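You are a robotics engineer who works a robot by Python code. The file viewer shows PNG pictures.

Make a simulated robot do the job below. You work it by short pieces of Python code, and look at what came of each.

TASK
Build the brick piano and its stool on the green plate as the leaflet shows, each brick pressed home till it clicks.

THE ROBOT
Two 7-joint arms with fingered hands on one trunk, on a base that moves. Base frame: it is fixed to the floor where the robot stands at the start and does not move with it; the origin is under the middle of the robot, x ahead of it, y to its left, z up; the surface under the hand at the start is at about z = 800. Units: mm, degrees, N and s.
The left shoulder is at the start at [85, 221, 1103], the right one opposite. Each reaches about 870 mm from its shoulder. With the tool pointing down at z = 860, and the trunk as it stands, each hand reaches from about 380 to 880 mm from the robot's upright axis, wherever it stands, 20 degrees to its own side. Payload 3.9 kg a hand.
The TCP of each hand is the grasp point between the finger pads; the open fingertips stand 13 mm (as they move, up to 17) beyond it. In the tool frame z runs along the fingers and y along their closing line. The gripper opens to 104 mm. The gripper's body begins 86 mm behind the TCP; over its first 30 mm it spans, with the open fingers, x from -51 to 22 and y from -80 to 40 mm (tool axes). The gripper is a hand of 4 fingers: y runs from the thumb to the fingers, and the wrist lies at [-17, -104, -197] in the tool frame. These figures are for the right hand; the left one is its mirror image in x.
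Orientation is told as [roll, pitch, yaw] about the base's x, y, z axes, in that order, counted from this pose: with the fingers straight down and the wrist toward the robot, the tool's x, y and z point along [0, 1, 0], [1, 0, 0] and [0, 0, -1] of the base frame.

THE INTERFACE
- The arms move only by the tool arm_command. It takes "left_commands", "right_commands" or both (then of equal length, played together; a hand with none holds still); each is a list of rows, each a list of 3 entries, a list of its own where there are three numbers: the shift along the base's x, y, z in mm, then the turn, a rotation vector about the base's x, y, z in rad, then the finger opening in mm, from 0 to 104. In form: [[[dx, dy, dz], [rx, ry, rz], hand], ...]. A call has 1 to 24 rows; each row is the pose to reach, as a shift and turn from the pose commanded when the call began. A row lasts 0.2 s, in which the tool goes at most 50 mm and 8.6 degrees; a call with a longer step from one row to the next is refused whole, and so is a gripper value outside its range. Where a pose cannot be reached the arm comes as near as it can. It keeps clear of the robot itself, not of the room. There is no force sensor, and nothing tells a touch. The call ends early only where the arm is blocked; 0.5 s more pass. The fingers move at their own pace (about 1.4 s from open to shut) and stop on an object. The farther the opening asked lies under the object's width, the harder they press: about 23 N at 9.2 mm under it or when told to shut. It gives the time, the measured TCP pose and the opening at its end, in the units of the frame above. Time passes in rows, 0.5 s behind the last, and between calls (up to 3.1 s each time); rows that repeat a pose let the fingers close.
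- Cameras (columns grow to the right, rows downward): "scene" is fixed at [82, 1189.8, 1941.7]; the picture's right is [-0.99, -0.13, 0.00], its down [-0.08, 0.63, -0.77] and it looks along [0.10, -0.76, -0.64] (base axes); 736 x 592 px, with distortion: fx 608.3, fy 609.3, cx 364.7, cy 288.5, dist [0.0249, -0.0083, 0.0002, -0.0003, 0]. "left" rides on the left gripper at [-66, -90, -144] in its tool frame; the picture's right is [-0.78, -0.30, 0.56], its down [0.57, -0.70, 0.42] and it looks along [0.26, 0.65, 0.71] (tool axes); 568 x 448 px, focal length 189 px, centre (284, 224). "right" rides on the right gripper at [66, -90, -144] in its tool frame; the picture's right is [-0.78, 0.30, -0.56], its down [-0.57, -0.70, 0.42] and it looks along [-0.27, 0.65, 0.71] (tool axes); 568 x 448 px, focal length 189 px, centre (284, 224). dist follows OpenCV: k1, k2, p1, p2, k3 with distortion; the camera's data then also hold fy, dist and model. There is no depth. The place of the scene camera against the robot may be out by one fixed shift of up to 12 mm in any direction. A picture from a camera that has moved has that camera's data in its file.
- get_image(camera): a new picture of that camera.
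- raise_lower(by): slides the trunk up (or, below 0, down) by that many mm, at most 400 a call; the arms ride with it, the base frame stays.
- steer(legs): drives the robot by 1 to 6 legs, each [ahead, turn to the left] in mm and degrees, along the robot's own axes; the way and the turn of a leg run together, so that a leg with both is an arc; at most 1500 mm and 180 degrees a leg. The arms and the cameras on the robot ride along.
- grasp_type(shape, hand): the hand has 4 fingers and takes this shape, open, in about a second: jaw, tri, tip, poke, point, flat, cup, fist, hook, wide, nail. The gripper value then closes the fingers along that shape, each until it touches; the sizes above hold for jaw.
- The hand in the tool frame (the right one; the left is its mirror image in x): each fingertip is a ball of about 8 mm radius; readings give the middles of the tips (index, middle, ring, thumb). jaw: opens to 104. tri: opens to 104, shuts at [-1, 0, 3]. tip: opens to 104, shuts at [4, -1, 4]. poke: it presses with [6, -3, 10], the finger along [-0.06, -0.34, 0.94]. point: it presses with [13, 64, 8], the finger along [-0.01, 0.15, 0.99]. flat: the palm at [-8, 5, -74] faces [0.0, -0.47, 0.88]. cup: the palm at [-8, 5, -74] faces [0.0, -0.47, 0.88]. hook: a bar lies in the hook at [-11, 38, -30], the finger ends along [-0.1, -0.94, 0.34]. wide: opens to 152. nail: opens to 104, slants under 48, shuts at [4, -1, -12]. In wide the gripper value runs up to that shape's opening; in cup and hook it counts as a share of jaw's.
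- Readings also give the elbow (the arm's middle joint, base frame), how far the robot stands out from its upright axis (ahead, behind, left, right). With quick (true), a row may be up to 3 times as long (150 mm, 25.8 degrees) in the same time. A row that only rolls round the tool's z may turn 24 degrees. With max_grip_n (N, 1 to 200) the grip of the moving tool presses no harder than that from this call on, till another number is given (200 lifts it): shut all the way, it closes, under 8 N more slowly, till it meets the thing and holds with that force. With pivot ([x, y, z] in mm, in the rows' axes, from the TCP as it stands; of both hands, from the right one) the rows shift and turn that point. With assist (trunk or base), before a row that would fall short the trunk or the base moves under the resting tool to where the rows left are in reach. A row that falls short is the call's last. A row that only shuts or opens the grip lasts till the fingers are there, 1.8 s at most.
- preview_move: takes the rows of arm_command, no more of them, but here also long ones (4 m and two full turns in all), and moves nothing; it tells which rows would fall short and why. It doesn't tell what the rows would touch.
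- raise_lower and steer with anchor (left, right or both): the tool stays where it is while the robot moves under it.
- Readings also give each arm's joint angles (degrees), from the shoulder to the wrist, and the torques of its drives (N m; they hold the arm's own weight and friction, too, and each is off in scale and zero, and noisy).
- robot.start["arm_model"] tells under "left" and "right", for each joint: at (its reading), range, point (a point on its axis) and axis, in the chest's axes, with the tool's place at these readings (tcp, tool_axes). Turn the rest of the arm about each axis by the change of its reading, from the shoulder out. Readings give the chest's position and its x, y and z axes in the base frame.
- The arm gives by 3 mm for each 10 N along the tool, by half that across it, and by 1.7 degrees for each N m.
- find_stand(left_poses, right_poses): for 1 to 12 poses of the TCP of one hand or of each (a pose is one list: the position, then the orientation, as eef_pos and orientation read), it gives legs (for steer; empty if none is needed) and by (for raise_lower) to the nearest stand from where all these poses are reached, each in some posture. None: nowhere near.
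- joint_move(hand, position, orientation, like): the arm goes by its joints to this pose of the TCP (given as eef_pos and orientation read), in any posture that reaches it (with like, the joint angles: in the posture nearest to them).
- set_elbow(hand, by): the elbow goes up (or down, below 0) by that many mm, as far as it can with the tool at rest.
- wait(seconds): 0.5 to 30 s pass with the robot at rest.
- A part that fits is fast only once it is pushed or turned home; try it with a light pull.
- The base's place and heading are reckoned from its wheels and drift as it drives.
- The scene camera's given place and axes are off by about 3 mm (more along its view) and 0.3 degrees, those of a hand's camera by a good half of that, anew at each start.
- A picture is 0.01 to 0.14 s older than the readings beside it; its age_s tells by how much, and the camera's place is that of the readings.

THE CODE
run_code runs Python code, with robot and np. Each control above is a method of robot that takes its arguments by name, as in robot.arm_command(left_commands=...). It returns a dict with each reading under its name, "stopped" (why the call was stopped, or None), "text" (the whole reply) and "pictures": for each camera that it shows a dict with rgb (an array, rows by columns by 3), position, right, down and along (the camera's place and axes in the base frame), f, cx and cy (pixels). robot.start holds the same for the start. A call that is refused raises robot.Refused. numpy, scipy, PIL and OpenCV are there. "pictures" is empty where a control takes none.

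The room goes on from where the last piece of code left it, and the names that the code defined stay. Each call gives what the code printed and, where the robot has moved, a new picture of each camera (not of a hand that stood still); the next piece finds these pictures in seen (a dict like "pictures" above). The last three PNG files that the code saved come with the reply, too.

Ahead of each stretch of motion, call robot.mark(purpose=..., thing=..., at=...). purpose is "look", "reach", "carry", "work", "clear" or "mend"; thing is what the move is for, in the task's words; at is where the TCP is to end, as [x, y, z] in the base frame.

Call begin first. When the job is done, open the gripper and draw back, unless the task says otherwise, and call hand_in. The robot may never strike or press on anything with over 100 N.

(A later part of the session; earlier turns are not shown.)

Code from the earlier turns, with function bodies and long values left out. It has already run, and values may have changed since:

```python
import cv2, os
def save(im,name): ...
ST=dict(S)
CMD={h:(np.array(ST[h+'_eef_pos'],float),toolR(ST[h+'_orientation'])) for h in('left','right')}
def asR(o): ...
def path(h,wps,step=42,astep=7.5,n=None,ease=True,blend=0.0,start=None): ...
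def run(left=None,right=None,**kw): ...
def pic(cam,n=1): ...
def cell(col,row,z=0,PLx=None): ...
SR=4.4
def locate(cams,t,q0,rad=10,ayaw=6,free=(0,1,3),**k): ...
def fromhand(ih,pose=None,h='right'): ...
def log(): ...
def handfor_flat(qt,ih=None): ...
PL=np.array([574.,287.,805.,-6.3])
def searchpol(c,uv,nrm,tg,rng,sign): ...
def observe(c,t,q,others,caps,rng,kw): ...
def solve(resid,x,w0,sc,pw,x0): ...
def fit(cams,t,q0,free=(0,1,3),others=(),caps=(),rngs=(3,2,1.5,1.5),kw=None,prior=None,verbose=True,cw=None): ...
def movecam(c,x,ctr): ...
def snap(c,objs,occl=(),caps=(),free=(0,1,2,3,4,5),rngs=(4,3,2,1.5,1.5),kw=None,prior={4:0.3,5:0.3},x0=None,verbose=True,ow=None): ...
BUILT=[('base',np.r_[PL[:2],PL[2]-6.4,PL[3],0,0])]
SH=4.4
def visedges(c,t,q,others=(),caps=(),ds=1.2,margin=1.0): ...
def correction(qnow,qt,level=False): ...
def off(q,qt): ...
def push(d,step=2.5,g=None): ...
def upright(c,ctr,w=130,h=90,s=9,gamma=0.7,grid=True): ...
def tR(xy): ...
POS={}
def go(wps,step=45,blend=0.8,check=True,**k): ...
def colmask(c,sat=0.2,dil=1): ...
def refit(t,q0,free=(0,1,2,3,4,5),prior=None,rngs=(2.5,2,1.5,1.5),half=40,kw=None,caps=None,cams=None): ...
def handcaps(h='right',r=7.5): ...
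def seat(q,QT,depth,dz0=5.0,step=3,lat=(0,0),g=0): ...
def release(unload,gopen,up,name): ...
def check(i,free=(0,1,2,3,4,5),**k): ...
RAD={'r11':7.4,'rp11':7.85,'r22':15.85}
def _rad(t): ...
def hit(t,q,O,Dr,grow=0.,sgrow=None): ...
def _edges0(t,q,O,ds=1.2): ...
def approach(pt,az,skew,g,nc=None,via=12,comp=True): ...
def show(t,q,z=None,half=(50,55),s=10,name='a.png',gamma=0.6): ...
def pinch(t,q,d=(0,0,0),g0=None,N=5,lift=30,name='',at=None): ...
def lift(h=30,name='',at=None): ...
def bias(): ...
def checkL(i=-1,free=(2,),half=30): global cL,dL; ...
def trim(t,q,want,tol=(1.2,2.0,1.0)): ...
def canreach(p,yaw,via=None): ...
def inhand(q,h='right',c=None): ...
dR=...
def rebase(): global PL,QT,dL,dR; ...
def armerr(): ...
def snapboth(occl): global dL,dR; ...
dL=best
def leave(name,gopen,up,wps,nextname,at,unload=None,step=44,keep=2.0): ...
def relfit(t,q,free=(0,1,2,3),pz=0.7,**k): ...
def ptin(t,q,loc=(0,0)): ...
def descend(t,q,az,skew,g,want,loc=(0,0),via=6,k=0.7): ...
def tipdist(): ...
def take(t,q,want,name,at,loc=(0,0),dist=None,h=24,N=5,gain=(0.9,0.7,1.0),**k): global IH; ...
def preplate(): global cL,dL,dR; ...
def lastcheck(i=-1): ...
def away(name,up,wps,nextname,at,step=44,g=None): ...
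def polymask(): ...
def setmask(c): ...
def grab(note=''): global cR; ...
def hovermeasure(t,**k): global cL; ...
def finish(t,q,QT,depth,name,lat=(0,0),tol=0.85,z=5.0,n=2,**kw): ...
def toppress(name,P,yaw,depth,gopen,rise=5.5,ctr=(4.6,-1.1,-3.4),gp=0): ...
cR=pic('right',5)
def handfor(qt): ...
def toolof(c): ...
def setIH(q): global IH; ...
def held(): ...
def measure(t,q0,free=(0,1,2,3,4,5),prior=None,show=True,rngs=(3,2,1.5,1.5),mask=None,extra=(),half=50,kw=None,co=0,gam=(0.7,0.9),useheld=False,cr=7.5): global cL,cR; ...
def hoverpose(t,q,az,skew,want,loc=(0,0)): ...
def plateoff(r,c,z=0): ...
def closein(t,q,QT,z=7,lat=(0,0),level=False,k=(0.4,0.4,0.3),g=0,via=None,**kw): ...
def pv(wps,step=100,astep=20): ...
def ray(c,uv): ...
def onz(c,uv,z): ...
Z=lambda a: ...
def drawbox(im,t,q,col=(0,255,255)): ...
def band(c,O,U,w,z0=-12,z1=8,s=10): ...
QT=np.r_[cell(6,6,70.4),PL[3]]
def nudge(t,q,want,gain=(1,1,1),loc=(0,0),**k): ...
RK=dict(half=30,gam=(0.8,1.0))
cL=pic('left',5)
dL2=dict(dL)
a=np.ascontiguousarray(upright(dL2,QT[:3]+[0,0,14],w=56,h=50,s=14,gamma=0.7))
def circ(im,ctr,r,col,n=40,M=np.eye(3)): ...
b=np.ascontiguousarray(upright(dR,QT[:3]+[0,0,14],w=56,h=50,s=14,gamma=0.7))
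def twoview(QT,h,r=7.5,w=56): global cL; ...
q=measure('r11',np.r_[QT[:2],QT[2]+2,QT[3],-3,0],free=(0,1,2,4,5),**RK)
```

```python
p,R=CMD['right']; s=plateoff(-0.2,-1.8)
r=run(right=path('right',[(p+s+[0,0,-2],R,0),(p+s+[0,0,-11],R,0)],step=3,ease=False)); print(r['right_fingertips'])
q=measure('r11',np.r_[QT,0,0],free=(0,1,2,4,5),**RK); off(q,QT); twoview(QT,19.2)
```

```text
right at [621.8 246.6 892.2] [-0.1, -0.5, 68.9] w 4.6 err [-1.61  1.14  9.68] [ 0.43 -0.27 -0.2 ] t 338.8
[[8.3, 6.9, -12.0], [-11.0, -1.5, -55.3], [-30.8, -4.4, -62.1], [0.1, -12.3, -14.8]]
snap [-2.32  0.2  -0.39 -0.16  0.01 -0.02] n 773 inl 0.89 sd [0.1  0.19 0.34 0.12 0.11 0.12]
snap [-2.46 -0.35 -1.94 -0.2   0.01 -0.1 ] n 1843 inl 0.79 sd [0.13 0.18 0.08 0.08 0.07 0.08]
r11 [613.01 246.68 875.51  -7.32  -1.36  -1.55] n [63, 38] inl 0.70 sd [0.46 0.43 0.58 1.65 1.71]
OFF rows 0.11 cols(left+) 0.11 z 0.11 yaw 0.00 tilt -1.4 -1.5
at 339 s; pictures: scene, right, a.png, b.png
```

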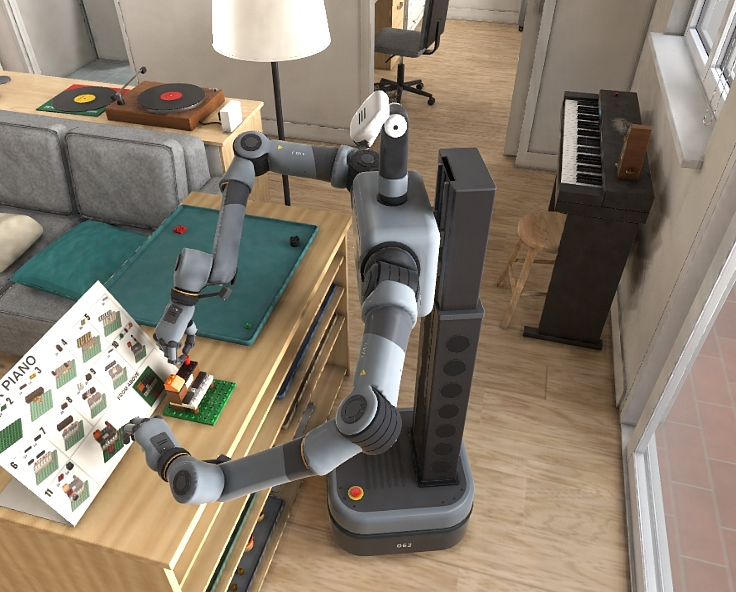

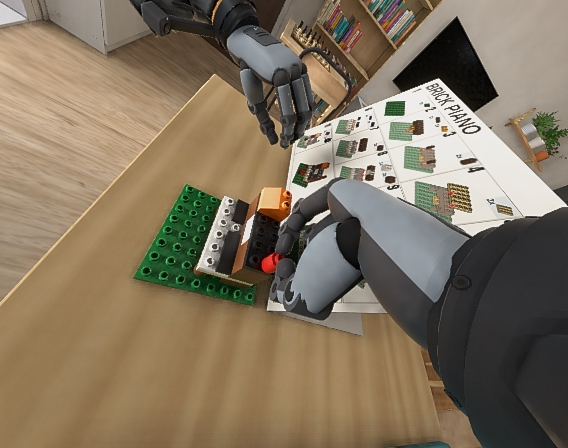

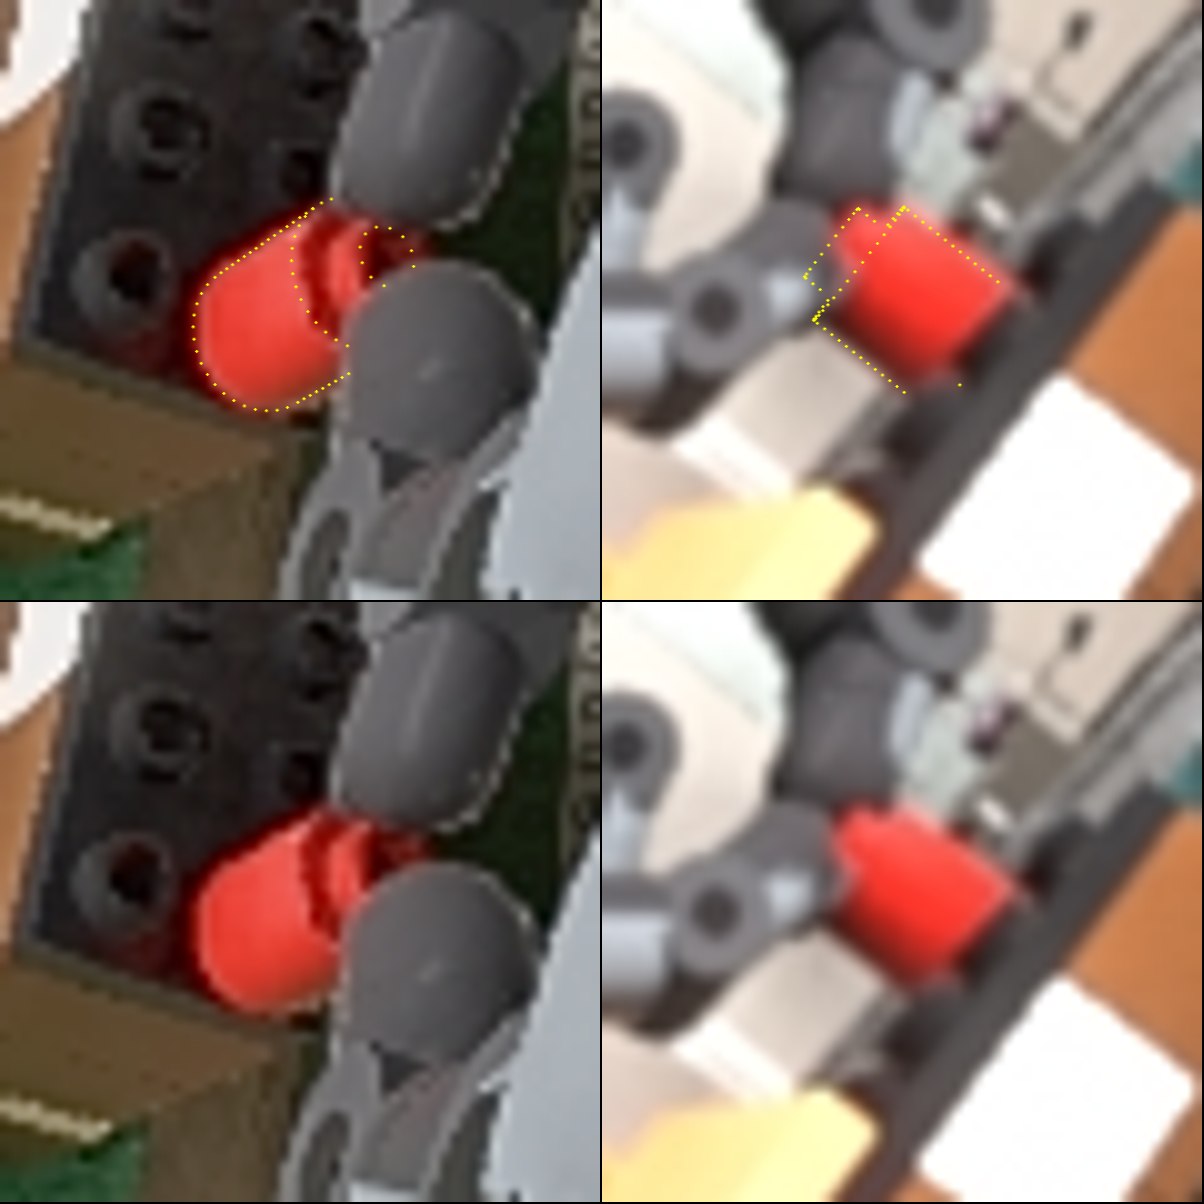

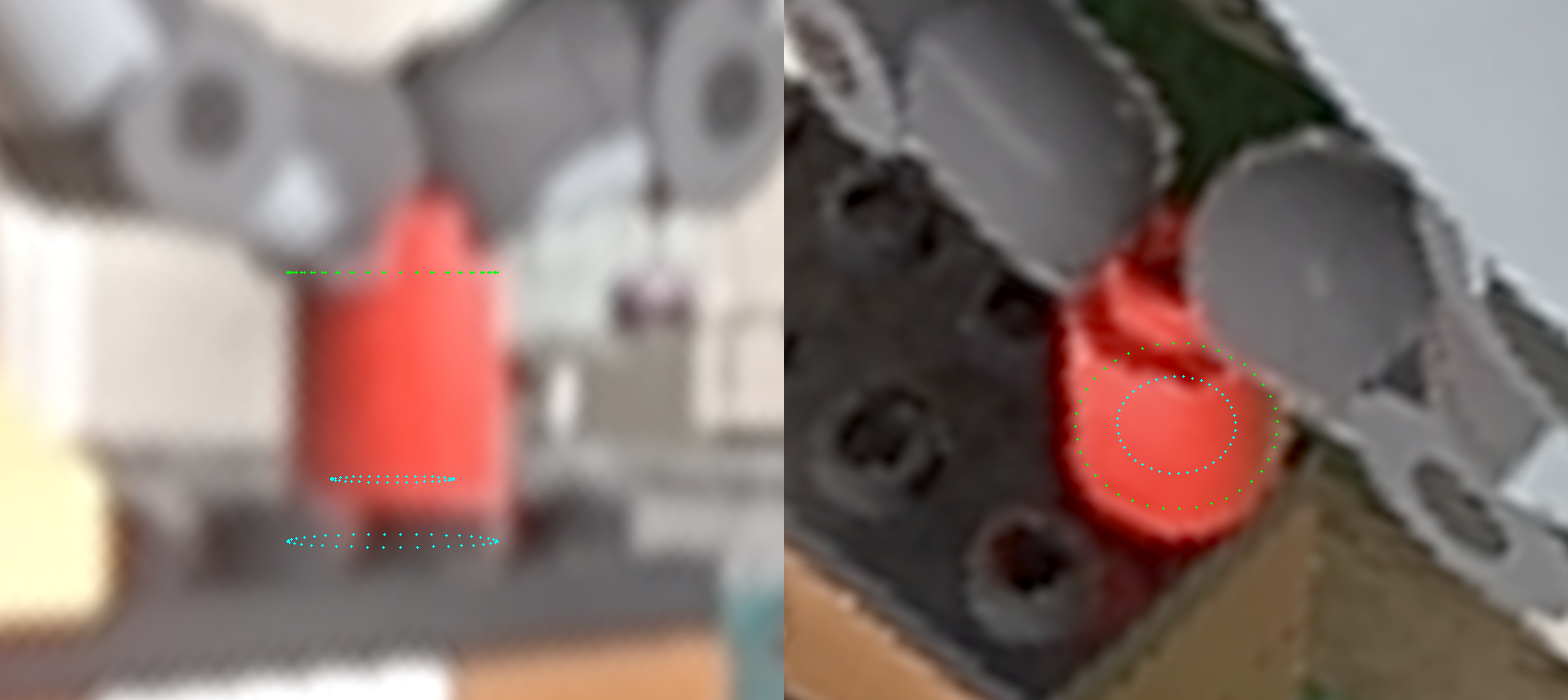

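```python
BUILT.append(('r11',np.r_[QT,0,0]))
W1=[5.4,-2.2,-2.4]
p,R=hoverpose('rp11',POS['grn'],68+12,12,W1); print(p)
wps=[(np.array([606,200,912.]),asR(68),16),(p+[12,35,55],R,16),(p+[0,0,16],R,16)]
r=leave("red round brick",16,14,wps,"green round plate",p,keep=2); assert r is not None
grab(); q=locate([cR],'rp11',POS['grn'],9,0,caps=handcaps()); q=relfit('rp11',q,free=(0,1,2))
show('rp11',q,half=(40,45),s=10); print(ptin('rp11',q))
preplate(); lastcheck()
```

```text
[538.66  46.18 811.  ]
right at [621.1 245.  908.9] [0.0, -0.2, 69.3] w 16.0 err [-2.31 -0.46  1.7 ] [ 0.19 -0.07  0.2 ] t 340.8
right at [537.   46.5 829.3] [-0.2, -0.2, 68.3] w 16.0 err [-1.66  0.32  2.3 ] [ 0.11 -0.26  0.3 ] t 342.7
[[8.3, 15.2, -12.4], [-11.4, -3.1, -47.2], [-30.2, -7.0, -54.0], [1.7, -16.6, -13.0]] [75.7, 72.5, -105.7, 136.2, 32.2, -31.0, 52.3]
rp11 [535.75  40.07 807.     0.     0.     0.  ] n [31] inl 0.58 sd [0.96 0.65]
rp11 [535.86  40.09 807.     0.     0.     0.  ] n [31] inl 0.58 sd [1.   0.67 0.47]
[-0.87 -6.79 15.82]
snap [-3.81  0.6  -1.65 -0.36  0.02 -0.01] n 1885 inl 0.79 sd [0.13 0.18 0.07 0.08 0.07 0.08]
PL [580.63 289.69 805.    -7.06]
r11 [615.41 245.08 879.13  -7.06   0.06  -0.07] n [44] inl 0.74 sd [0.43 1.19 1.1 ]
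OFF rows 0.00 cols(left+) 0.00 z 3.73 yaw 0.00 tilt 0.1 -0.1
at 343 s; pictures: scene, right, a.png
```

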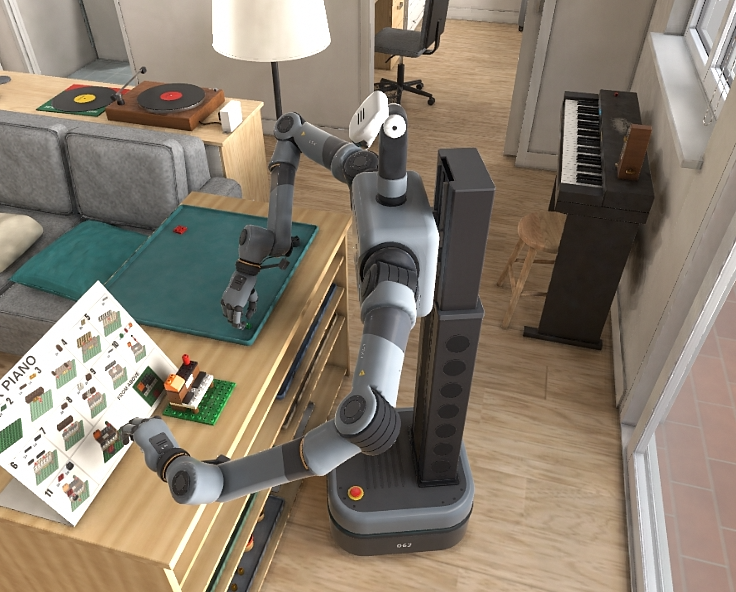

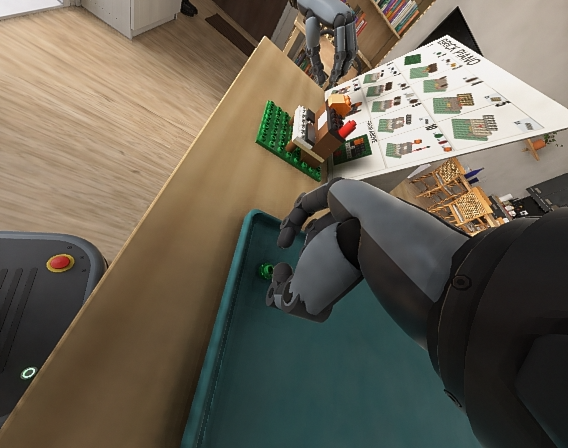

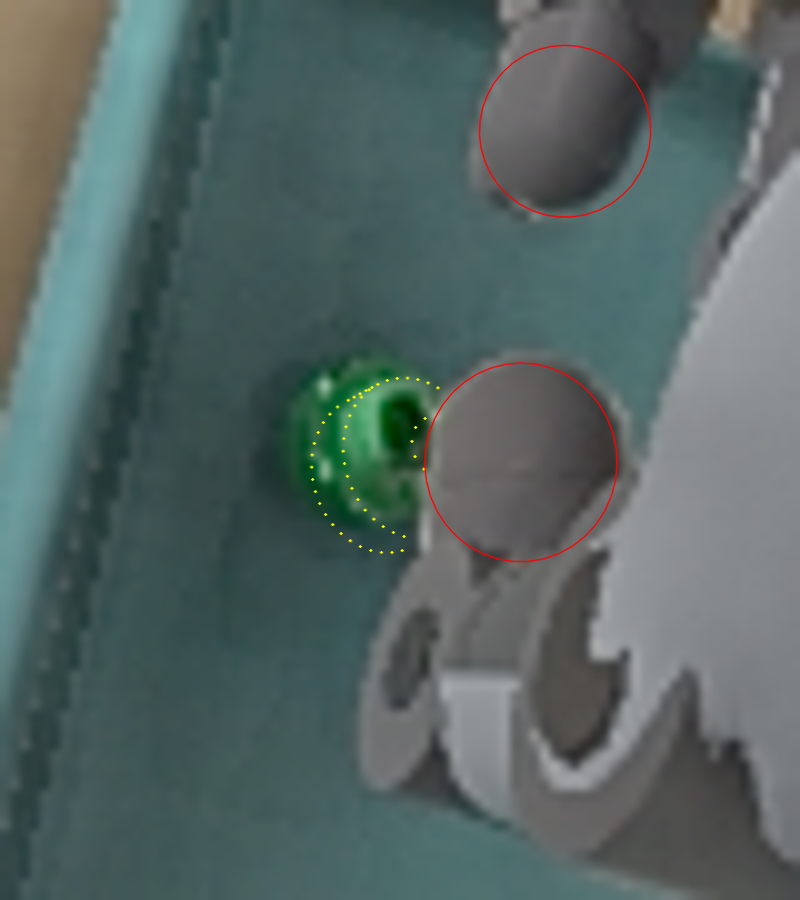

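```python
cL=pic('left',6); dL2=dict(dL); dL2['rgb']=cL['rgb']
Q1=BUILT[-1][1]; print(Q1)
a=np.ascontiguousarray(upright(dL2,Q1[:3]+[0,0,10],w=60,h=50,s=14,gamma=0.7))
circ(a,Q1[:3],7.3,(0,255,255)); circ(a,Q1[:3]+[0,0,19.2],7.3,(0,255,0)); circ(a,Q1[:3]+[0,0,23.6],4.4,(0,255,0))
dd=snap(cR,BUILT,[],verbose=True)
b=np.ascontiguousarray(upright(dd,Q1[:3]+[0,0,10],w=60,h=50,s=14,gamma=0.7))
circ(b,Q1[:3],7.3,(0,255,255)); circ(b,Q1[:3]+[0,0,19.2],7.3,(0,255,0)); circ(b,Q1[:3]+[0,0,23.6],4.4,(0,255,0))
save(np.hstack([a,b]),'b.png')
q=fit([cR],'rp11',np.array([533.5,42.5,807,0,0,0.]),free=(0,1),caps=handcaps(),rngs=(1.5,1.5,1,1))
show('rp11',q,half=(30,30),s=14); print(ptin('rp11',q))
```

```text
[615.41 245.08 875.4   -7.06   0.     0.  ]
snap [-2.49 -2.26 -0.69 -0.24  0.03  0.01] n 1281 inl 0.81 sd [0.68 1.15 0.58 0.4  0.17 0.18]
rp11 [532.13  41.55 807.     0.     0.     0.  ] n [43] inl 0.88 sd [0.48 0.43]
[ 3.14 -6.81 15.81]
at 343 s; pictures: b.png, a.png
```

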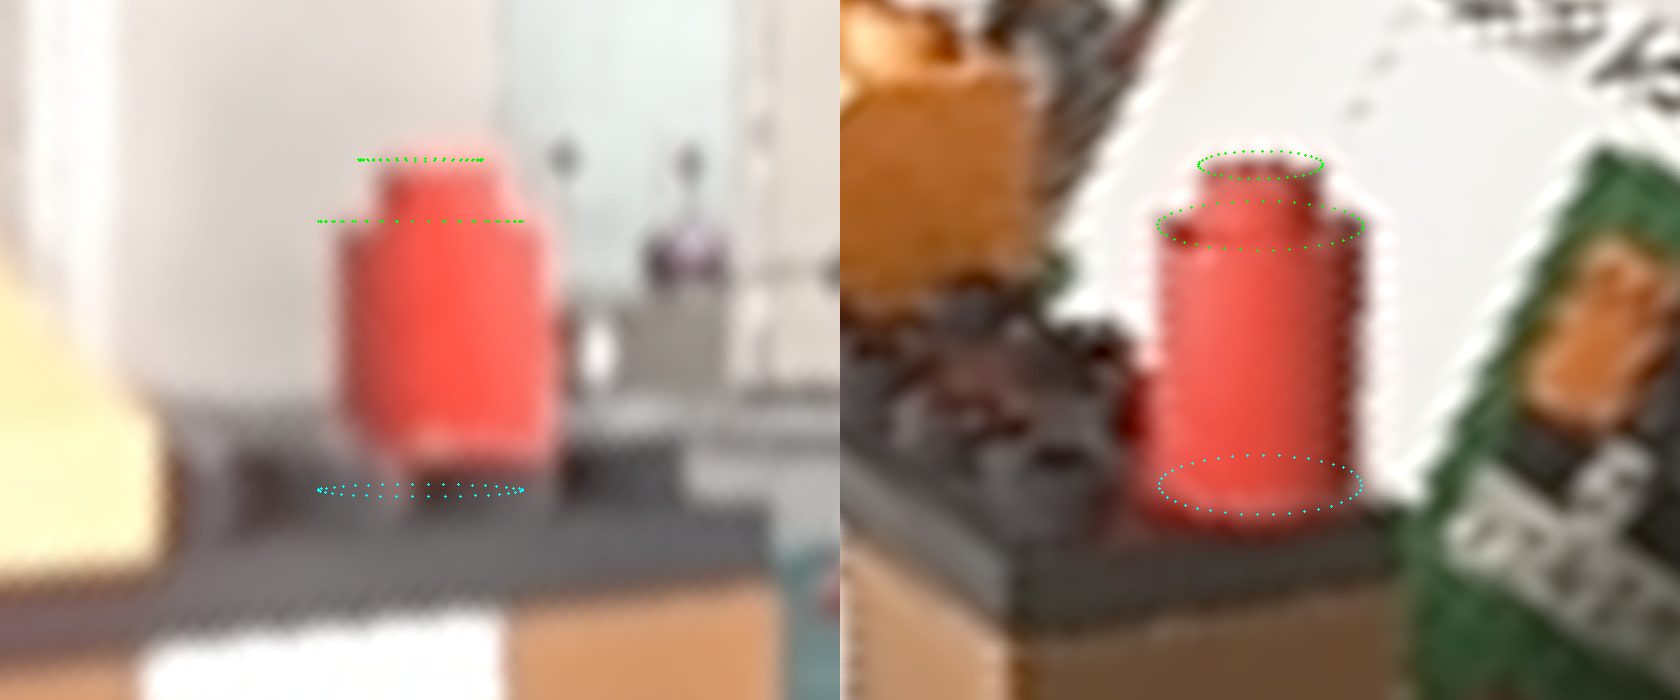

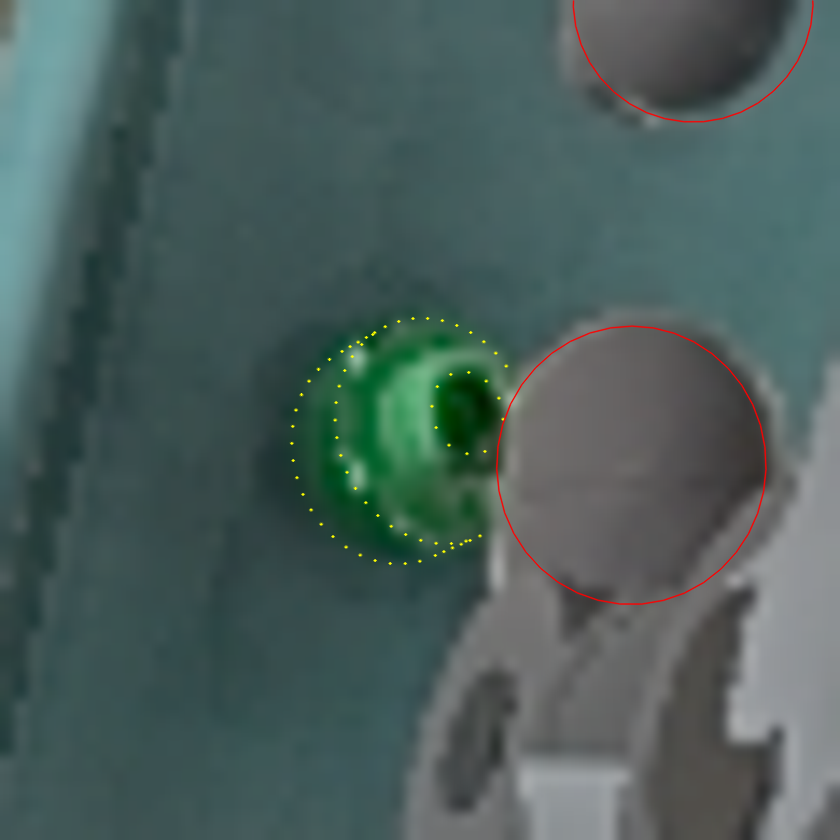

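```python
q=descend('rp11',q,80,12,16,W1,via=6,k=0.2)
show('rp11',q,half=(30,30),s=14)
```

```text
right at [537.5  41.8 811.4] [-0.2, -0.1, 68.3] w 16.0 err [-1.35  0.65  2.19] [ 0.02 -0.22  0.3 ] t 344.0
[[8.3, 15.2, -12.4], [-11.4, -3.1, -47.2], [-30.2, -7.0, -54.0], [1.7, -16.6, -13.0]]
rp11 [530.19  41.61 806.99   0.     0.     0.  ] n [42] inl 0.88 sd [0.5  0.43 0.47]
top point in hand [ 6.16 -2.07 -2.93] want [5.4, -2.2, -2.4] armerr [-1.75  0.38  1.73]
at 344 s; pictures: scene, right, a.png
```

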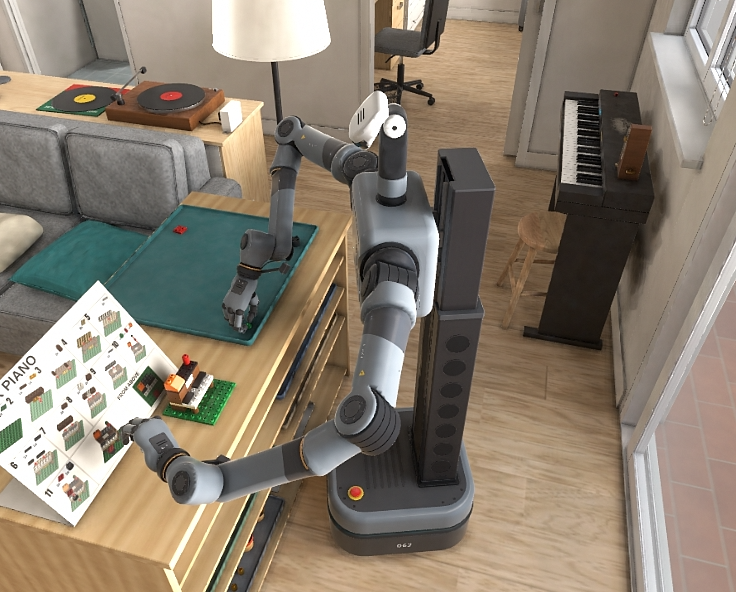

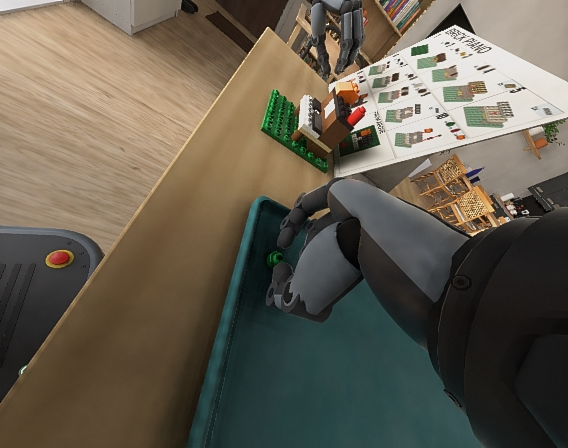

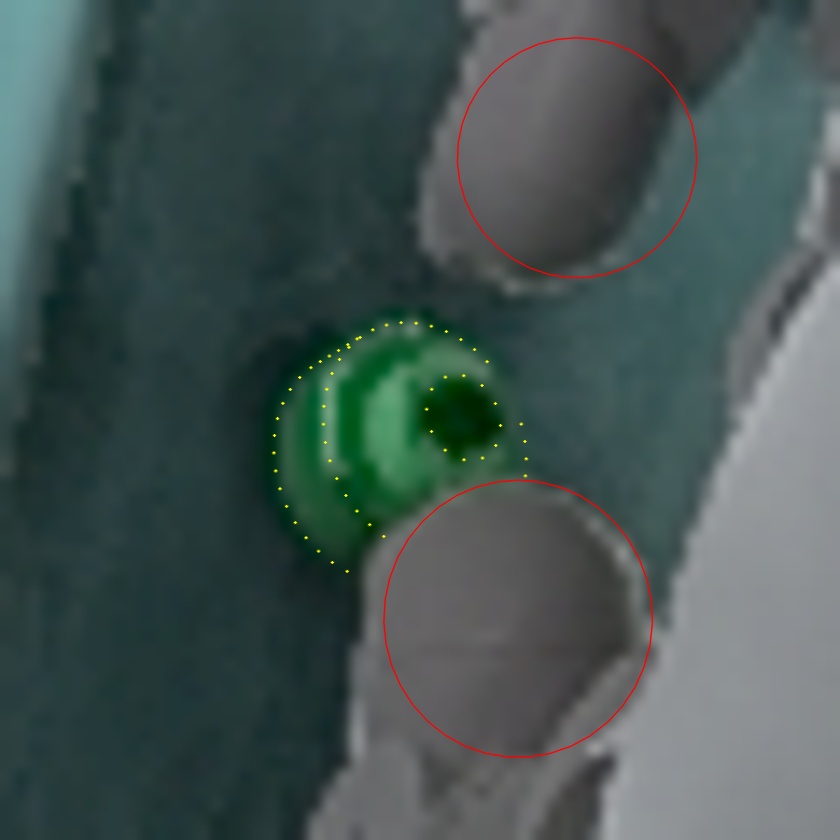

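```python
QT=np.r_[cell(6,6,89.6),PL[3]]; print(QT)
pinch('rp11',q); print('tip distance %.1f'%tipdist())
grab(); q=fit([cR],'rp11',q,free=(0,1,2,4,5),caps=handcaps(),rngs=(2,1.5,1.5),prior={2:0.7,4:1,5:1}); print('top point in hand',ptin('rp11',q)); IH=inhand(q)
if 18.5<tipdist()<23.5 and 1<ST['right_width']<5.5:
    lift(24,"green round plate",QT[:3]+[7,0,4]); print('tip distance %.1f'%tipdist())
    grab(); q=fit([cR],'rp11',fromhand(IH),free=(0,1,2,4,5),caps=handcaps(),rngs=(2,1.5,1.5),prior={2:0.7,4:3,5:3}); print('top point in hand',ptin('rp11',q)); IH=inhand(q)
show('rp11',q,half=(30,30),s=14)
```

```text
[615.41 245.08 894.6   -7.06]
right at [537.5  41.7 811.6] [-0.1, -0.1, 68.2] w 3.6 err [-1.35  0.55  2.39] [ 0.06 -0.13  0.2 ] t 345.3
[[7.3, 7.3, -12.0], [-10.9, -3.4, -49.9], [-29.4, -6.9, -57.5], [0.3, -12.1, -13.3]] [11.83, 3.93, 7.3, 2.36, -0.79, 0.45, -0.05]
tip distance 20.6
rp11 [530.82  41.5  806.99   0.    -0.01  -0.  ] n [33] inl 0.76 sd [0.65 0.57 0.47 0.67 0.66]
top point in hand [ 5.48 -1.74 -2.83]
right at [539.   41.6 834.4] [-0.2, -0.1, 68.2] w 3.5 err [0.15 0.45 1.19] [ 0.02 -0.22  0.2 ] t 346.6
[[7.3, 7.3, -12.0], [-10.6, -2.9, -55.7], [-30.1, -6.1, -62.7], [0.3, -12.1, -13.3]]
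tip distance 20.6
rp11 [531.86  40.79 830.82  -0.    -0.16  -0.04] n [35] inl 0.83 sd [0.66 0.62 0.47 1.95 1.95]
top point in hand [ 6.4  -3.19 -4.66]
at 347 s; pictures: scene, right, a.png
```

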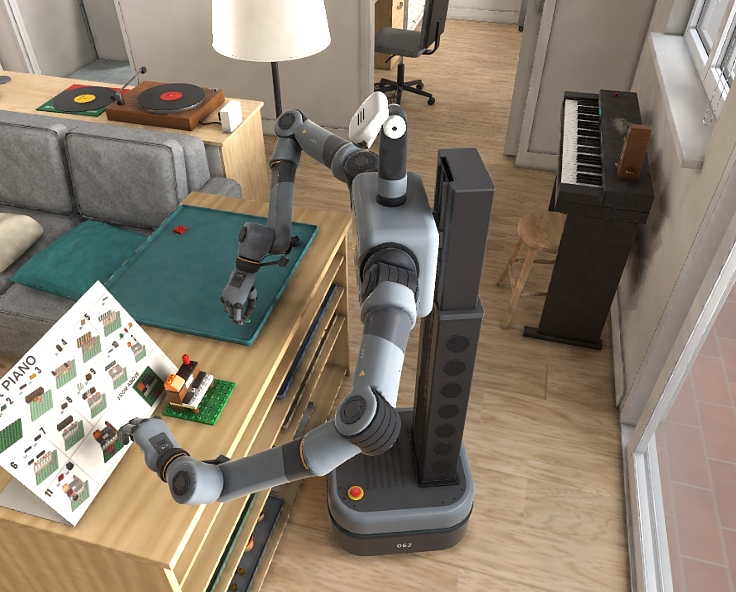

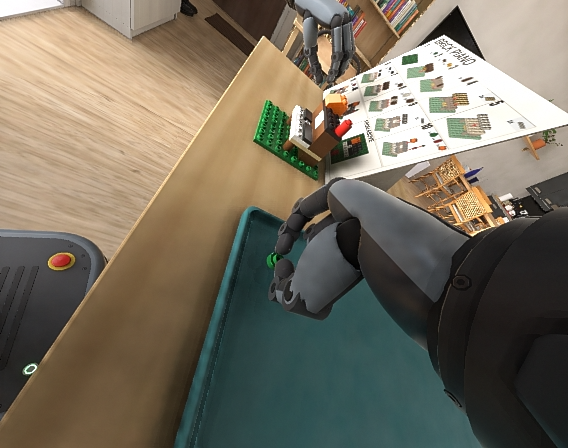

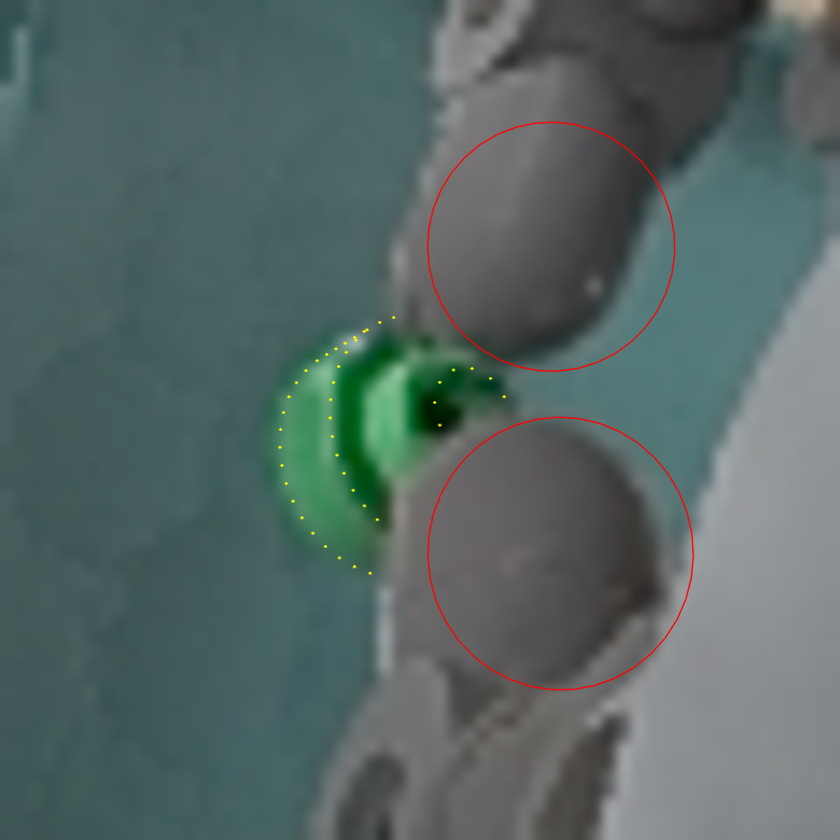

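```python
q[3]=QT[3]-0.8; IH=inhand(q); IH=(np.array([5.9,-2.4,3.5]),IH[1])
p,R=handfor_flat(QT); print(p); p=np.array([623,244.5,p[2]+13.5]); print(p,R[:,1])
r=go([(np.array([552,70,875.]),None,0),(np.array([600,170,922.]),R,0),(p+[-4,-20,7],R,0),(p,R,0)],step=36); assert r is not None
GK=dict(half=25,gam=(0.7,0.9))
q=hovermeasure('rp11',free=(0,1,2,4,5),prior={4:4,5:4},**GK); twoview(QT,6.4,7.85)
```

```text
[621.77 245.21 898.1 ]
[623.  244.5 911.6] [0.36 0.93 0.  ]
right at [621.7 245.3 913.2] [0.0, 0.2, 68.9] w 3.2 err [-1.3  0.8  1.6] [-0.19  0.07 -0.1 ] t 348.7
[[7.3, 7.3, -12.0], [-10.6, -2.9, -55.7], [-30.1, -6.1, -62.7], [0.3, -12.1, -13.3]] [97.9, 37.6, -99.2, 103.1, 72.2, -33.5, 41.9]
snap [-0.83  0.01 -0.55 -0.19  0.04 -0.  ] n 835 inl 0.86 sd [0.11 0.2  0.41 0.12 0.11 0.12]
snap [-1.5  -0.69 -1.61 -0.04  0.06  0.03] n 1889 inl 0.78 sd [0.13 0.18 0.07 0.08 0.07 0.08]
snap [-0.83  0.02 -0.56 -0.19  0.03 -0.01] n 835 inl 0.87 sd [0.11 0.2  0.41 0.12 0.11 0.12]
snap [-1.49 -0.68 -1.62 -0.03  0.07  0.03] n 1885 inl 0.77 sd [0.13 0.18 0.08 0.08 0.07 0.08]
rp11 [614.87 244.2  909.01  -7.54  -1.    -0.28] n [40, 34] inl 0.75 sd [0.39 0.44 0.45 2.16 2.33]
OFF rows -0.43 cols(left+) -0.94 z 14.41 yaw -0.48 tilt -1.0 -0.3
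armerr [-1.08  0.66  1.44]
at 349 s; pictures: scene, right, a.png, b.png
```

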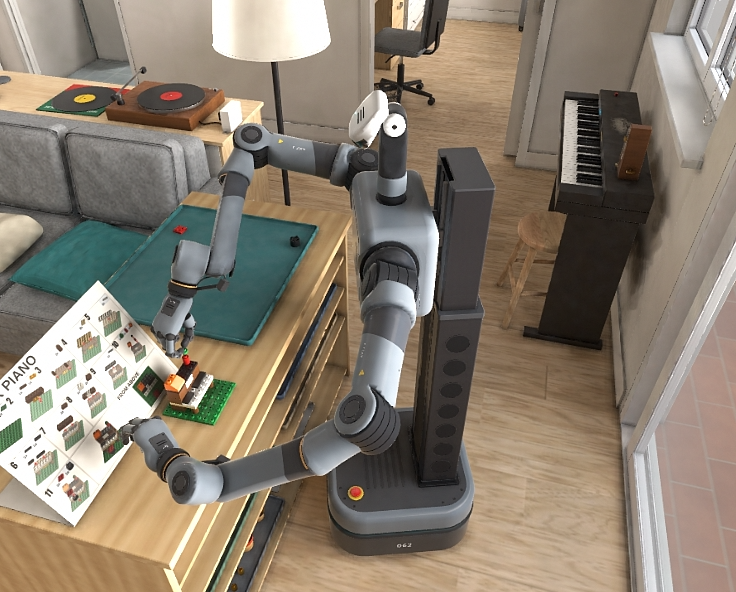

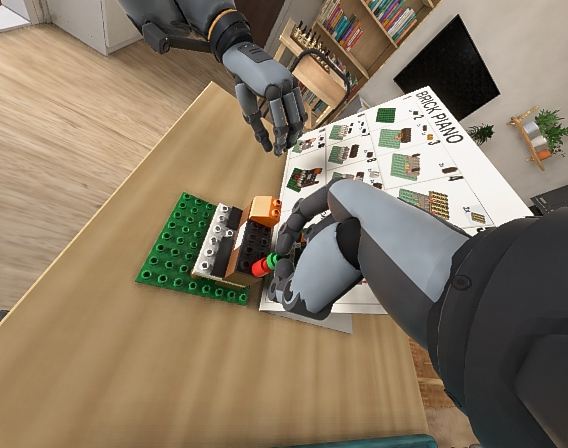

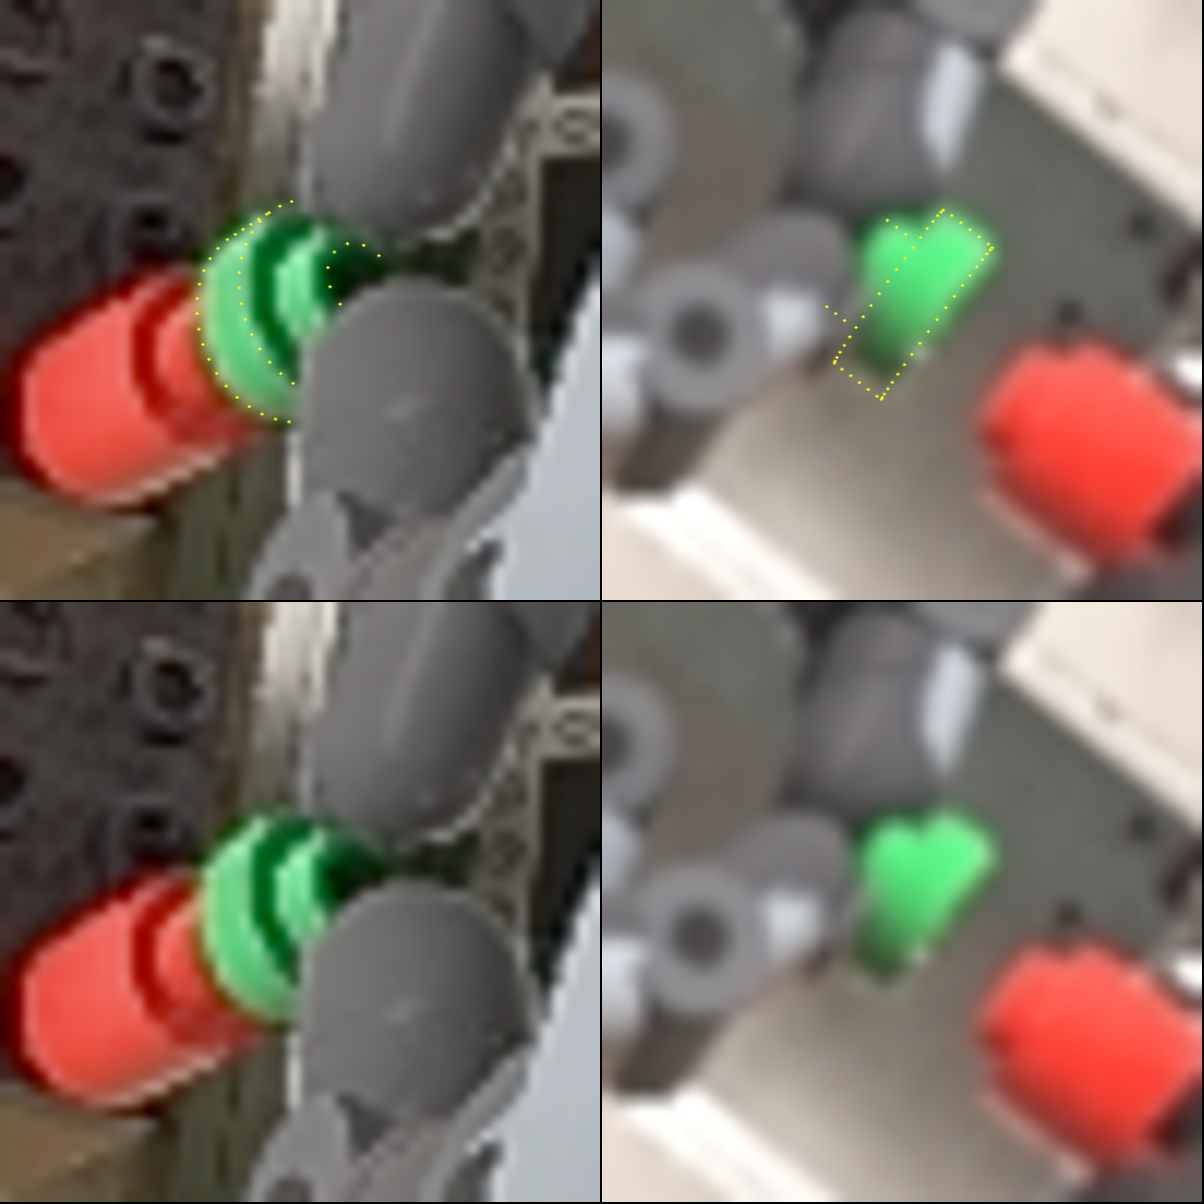

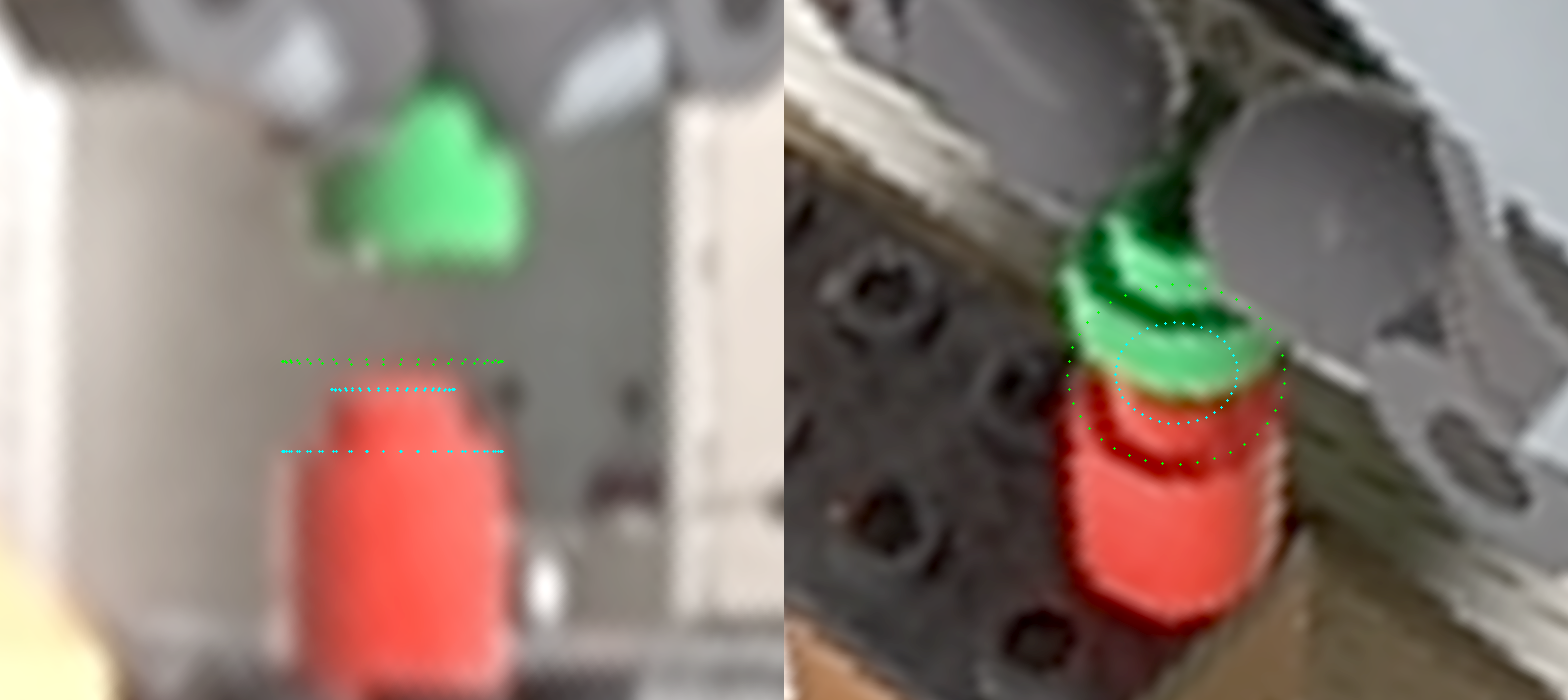

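```python
RAD['rp11']=7.4
q[3]=QT[3]; setIH(q)
q,d=closein('rp11',q,QT,z=6.5,lat=(0.3,0),k=(0.2,0.2,0.1),free=(0,1,2,4,5),prior={4:4,5:4},**GK); twoview(QT,6.4,7.4)
```

```text
right at [623.8 246.1 903.2] [0.0, 0.1, 68.9] w 3.2 err [ 0.18  0.62 -0.64] [-0.09  0.04 -0.1 ] t 349.9
snap [-0.82 -1.34  0.21 -0.18  0.01 -0.03] n 835 inl 0.87 sd [0.1  0.2  0.38 0.12 0.12 0.12]
snap [-1.46 -1.05 -1.71 -0.05  0.04  0.03] n 1890 inl 0.79 sd [0.13 0.18 0.07 0.08 0.07 0.08]
rp11 [615.58 244.2  899.95  -7.06  -1.41  -0.58] n [38, 36] inl 0.87 sd [0.35 0.41 0.41 2.13 2.26]
OFF rows 0.28 cols(left+) -0.85 z 5.35 yaw 0.00 tilt -1.4 -0.6
armerr [ 0.19  0.6  -0.66]
at 350 s; pictures: scene, right, a.png, b.png
```

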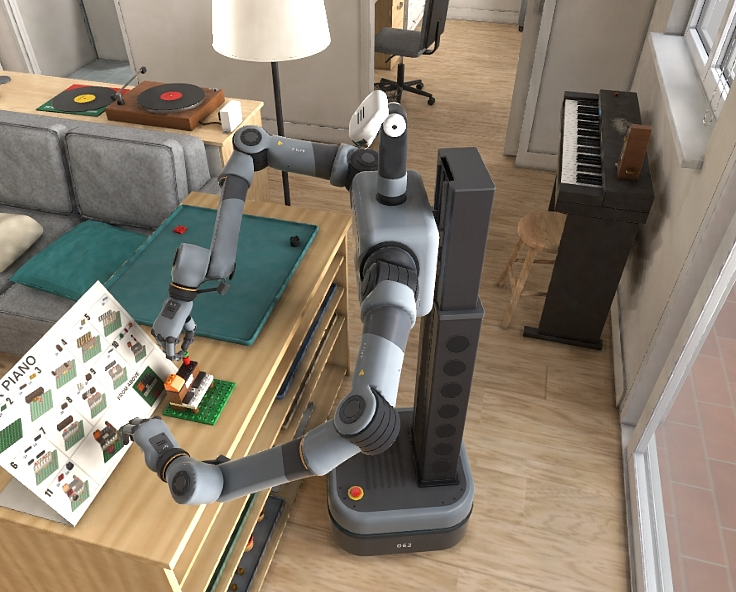

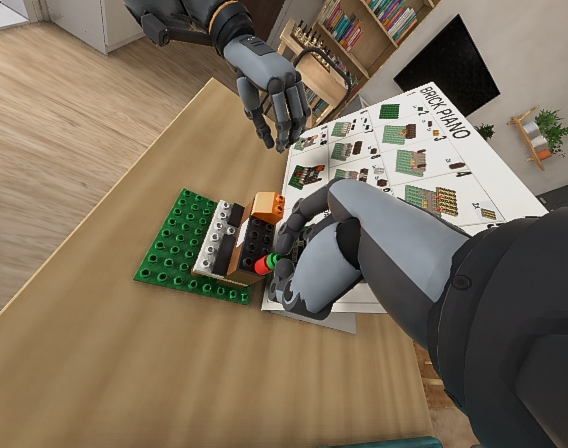

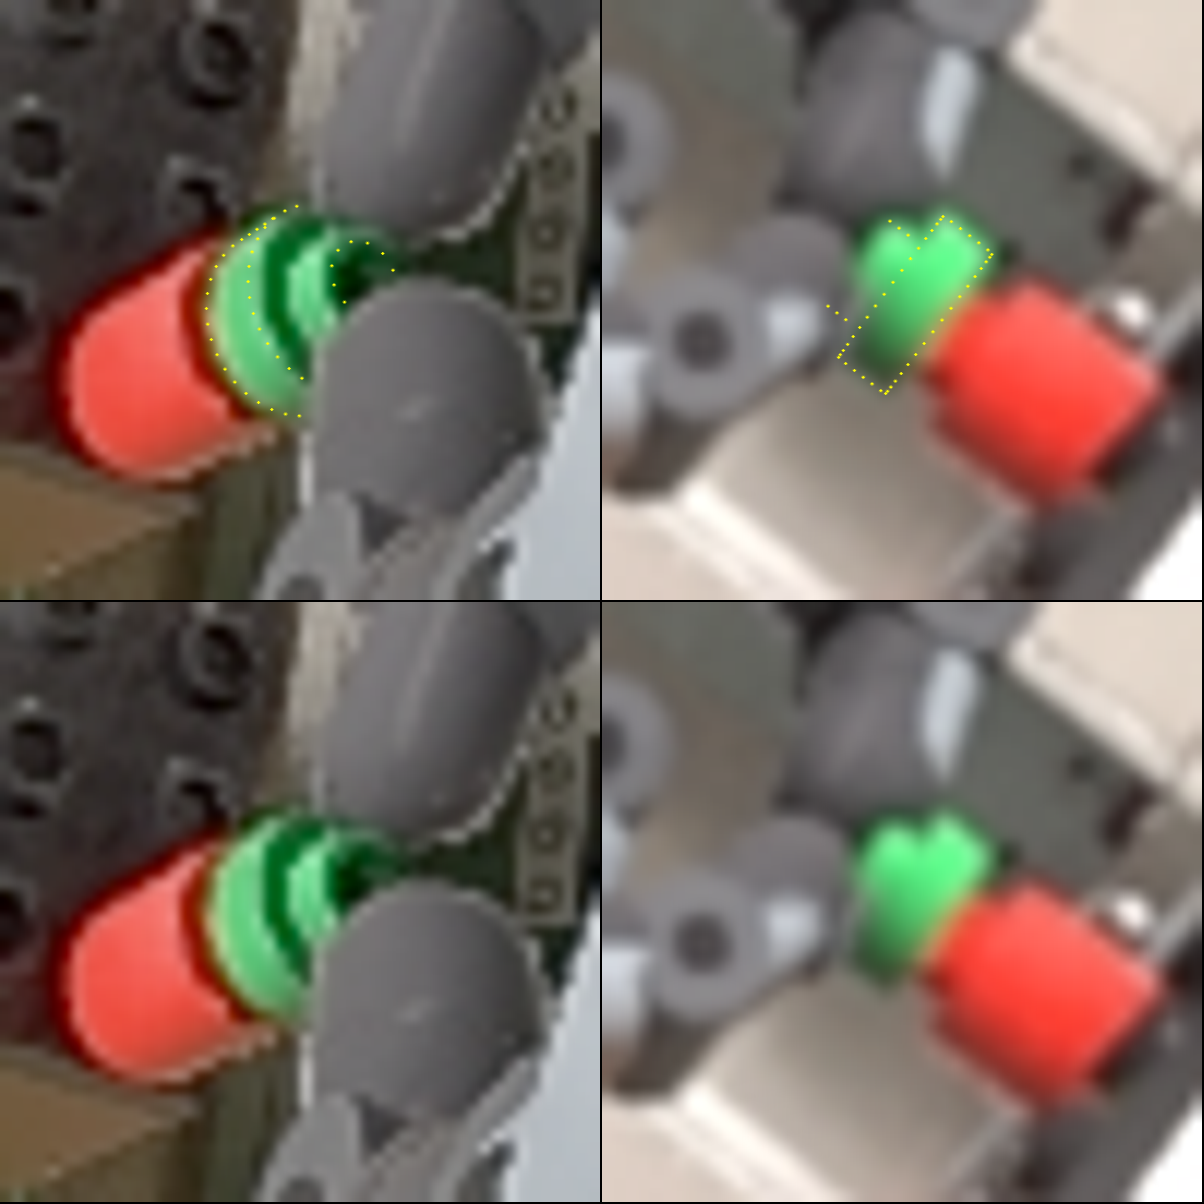

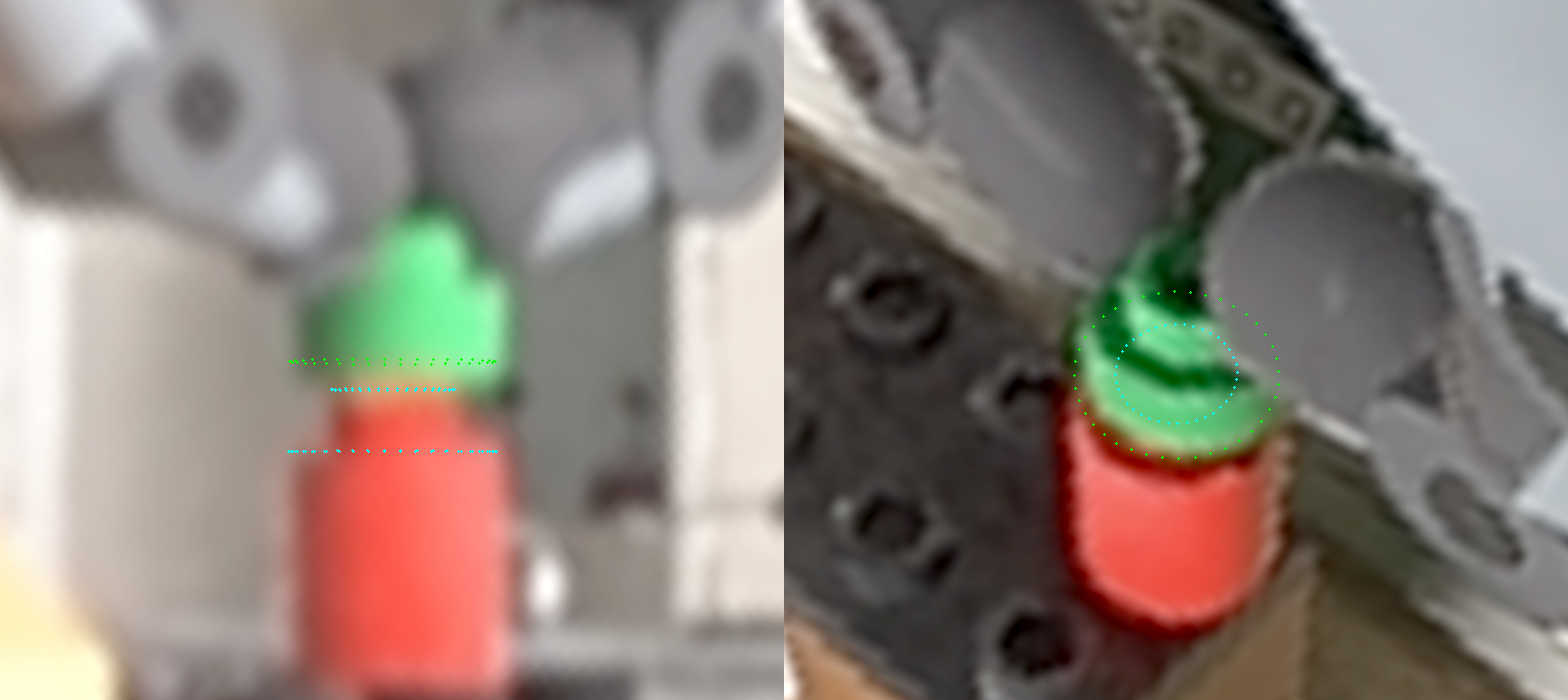

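```python
robot.mark(purpose="work",thing="green round plate",at=[624,246,898])
seat(q,QT,10,dz0=4.5,step=3,lat=(0.1,-0.2))
q=measure('rp11',np.r_[QT,0,0],free=(0,1,2,4,5),prior={4:4,5:4},**GK); off(q,QT); twoview(QT,6.4,7.4)
```

```text
right at [622.7 246.7 896.7] [-0.1, -0.5, 68.8] w 6.0 err [-0.83  0.56  8.21] [ 0.43 -0.27 -0.2 ] t 351.3
[[8.7, 7.2, -12.9], [-10.6, -2.9, -55.7], [-30.1, -6.1, -62.7], [0.9, -12.9, -14.0]] [11.17, 2.48, 3.89, -0.08, 0.13, -0.54, -0.19]
snap [-1.02 -1.23  0.78  0.03  0.01 -0.04] n 815 inl 0.89 sd [0.1  0.19 0.35 0.12 0.11 0.12]
snap [-0.75 -1.05 -1.17  0.09 -0.   -0.08] n 1893 inl 0.77 sd [0.13 0.18 0.08 0.07 0.07 0.08]
rp11 [615.42 245.48 894.32  -7.06  -0.2   -0.02] n [37, 34] inl 0.84 sd [0.37 0.42 0.43 2.13 2.25]
OFF rows -0.03 cols(left+) 0.40 z -0.28 yaw 0.00 tilt -0.2 -0.0
at 351 s; pictures: scene, right, a.png, b.png
```

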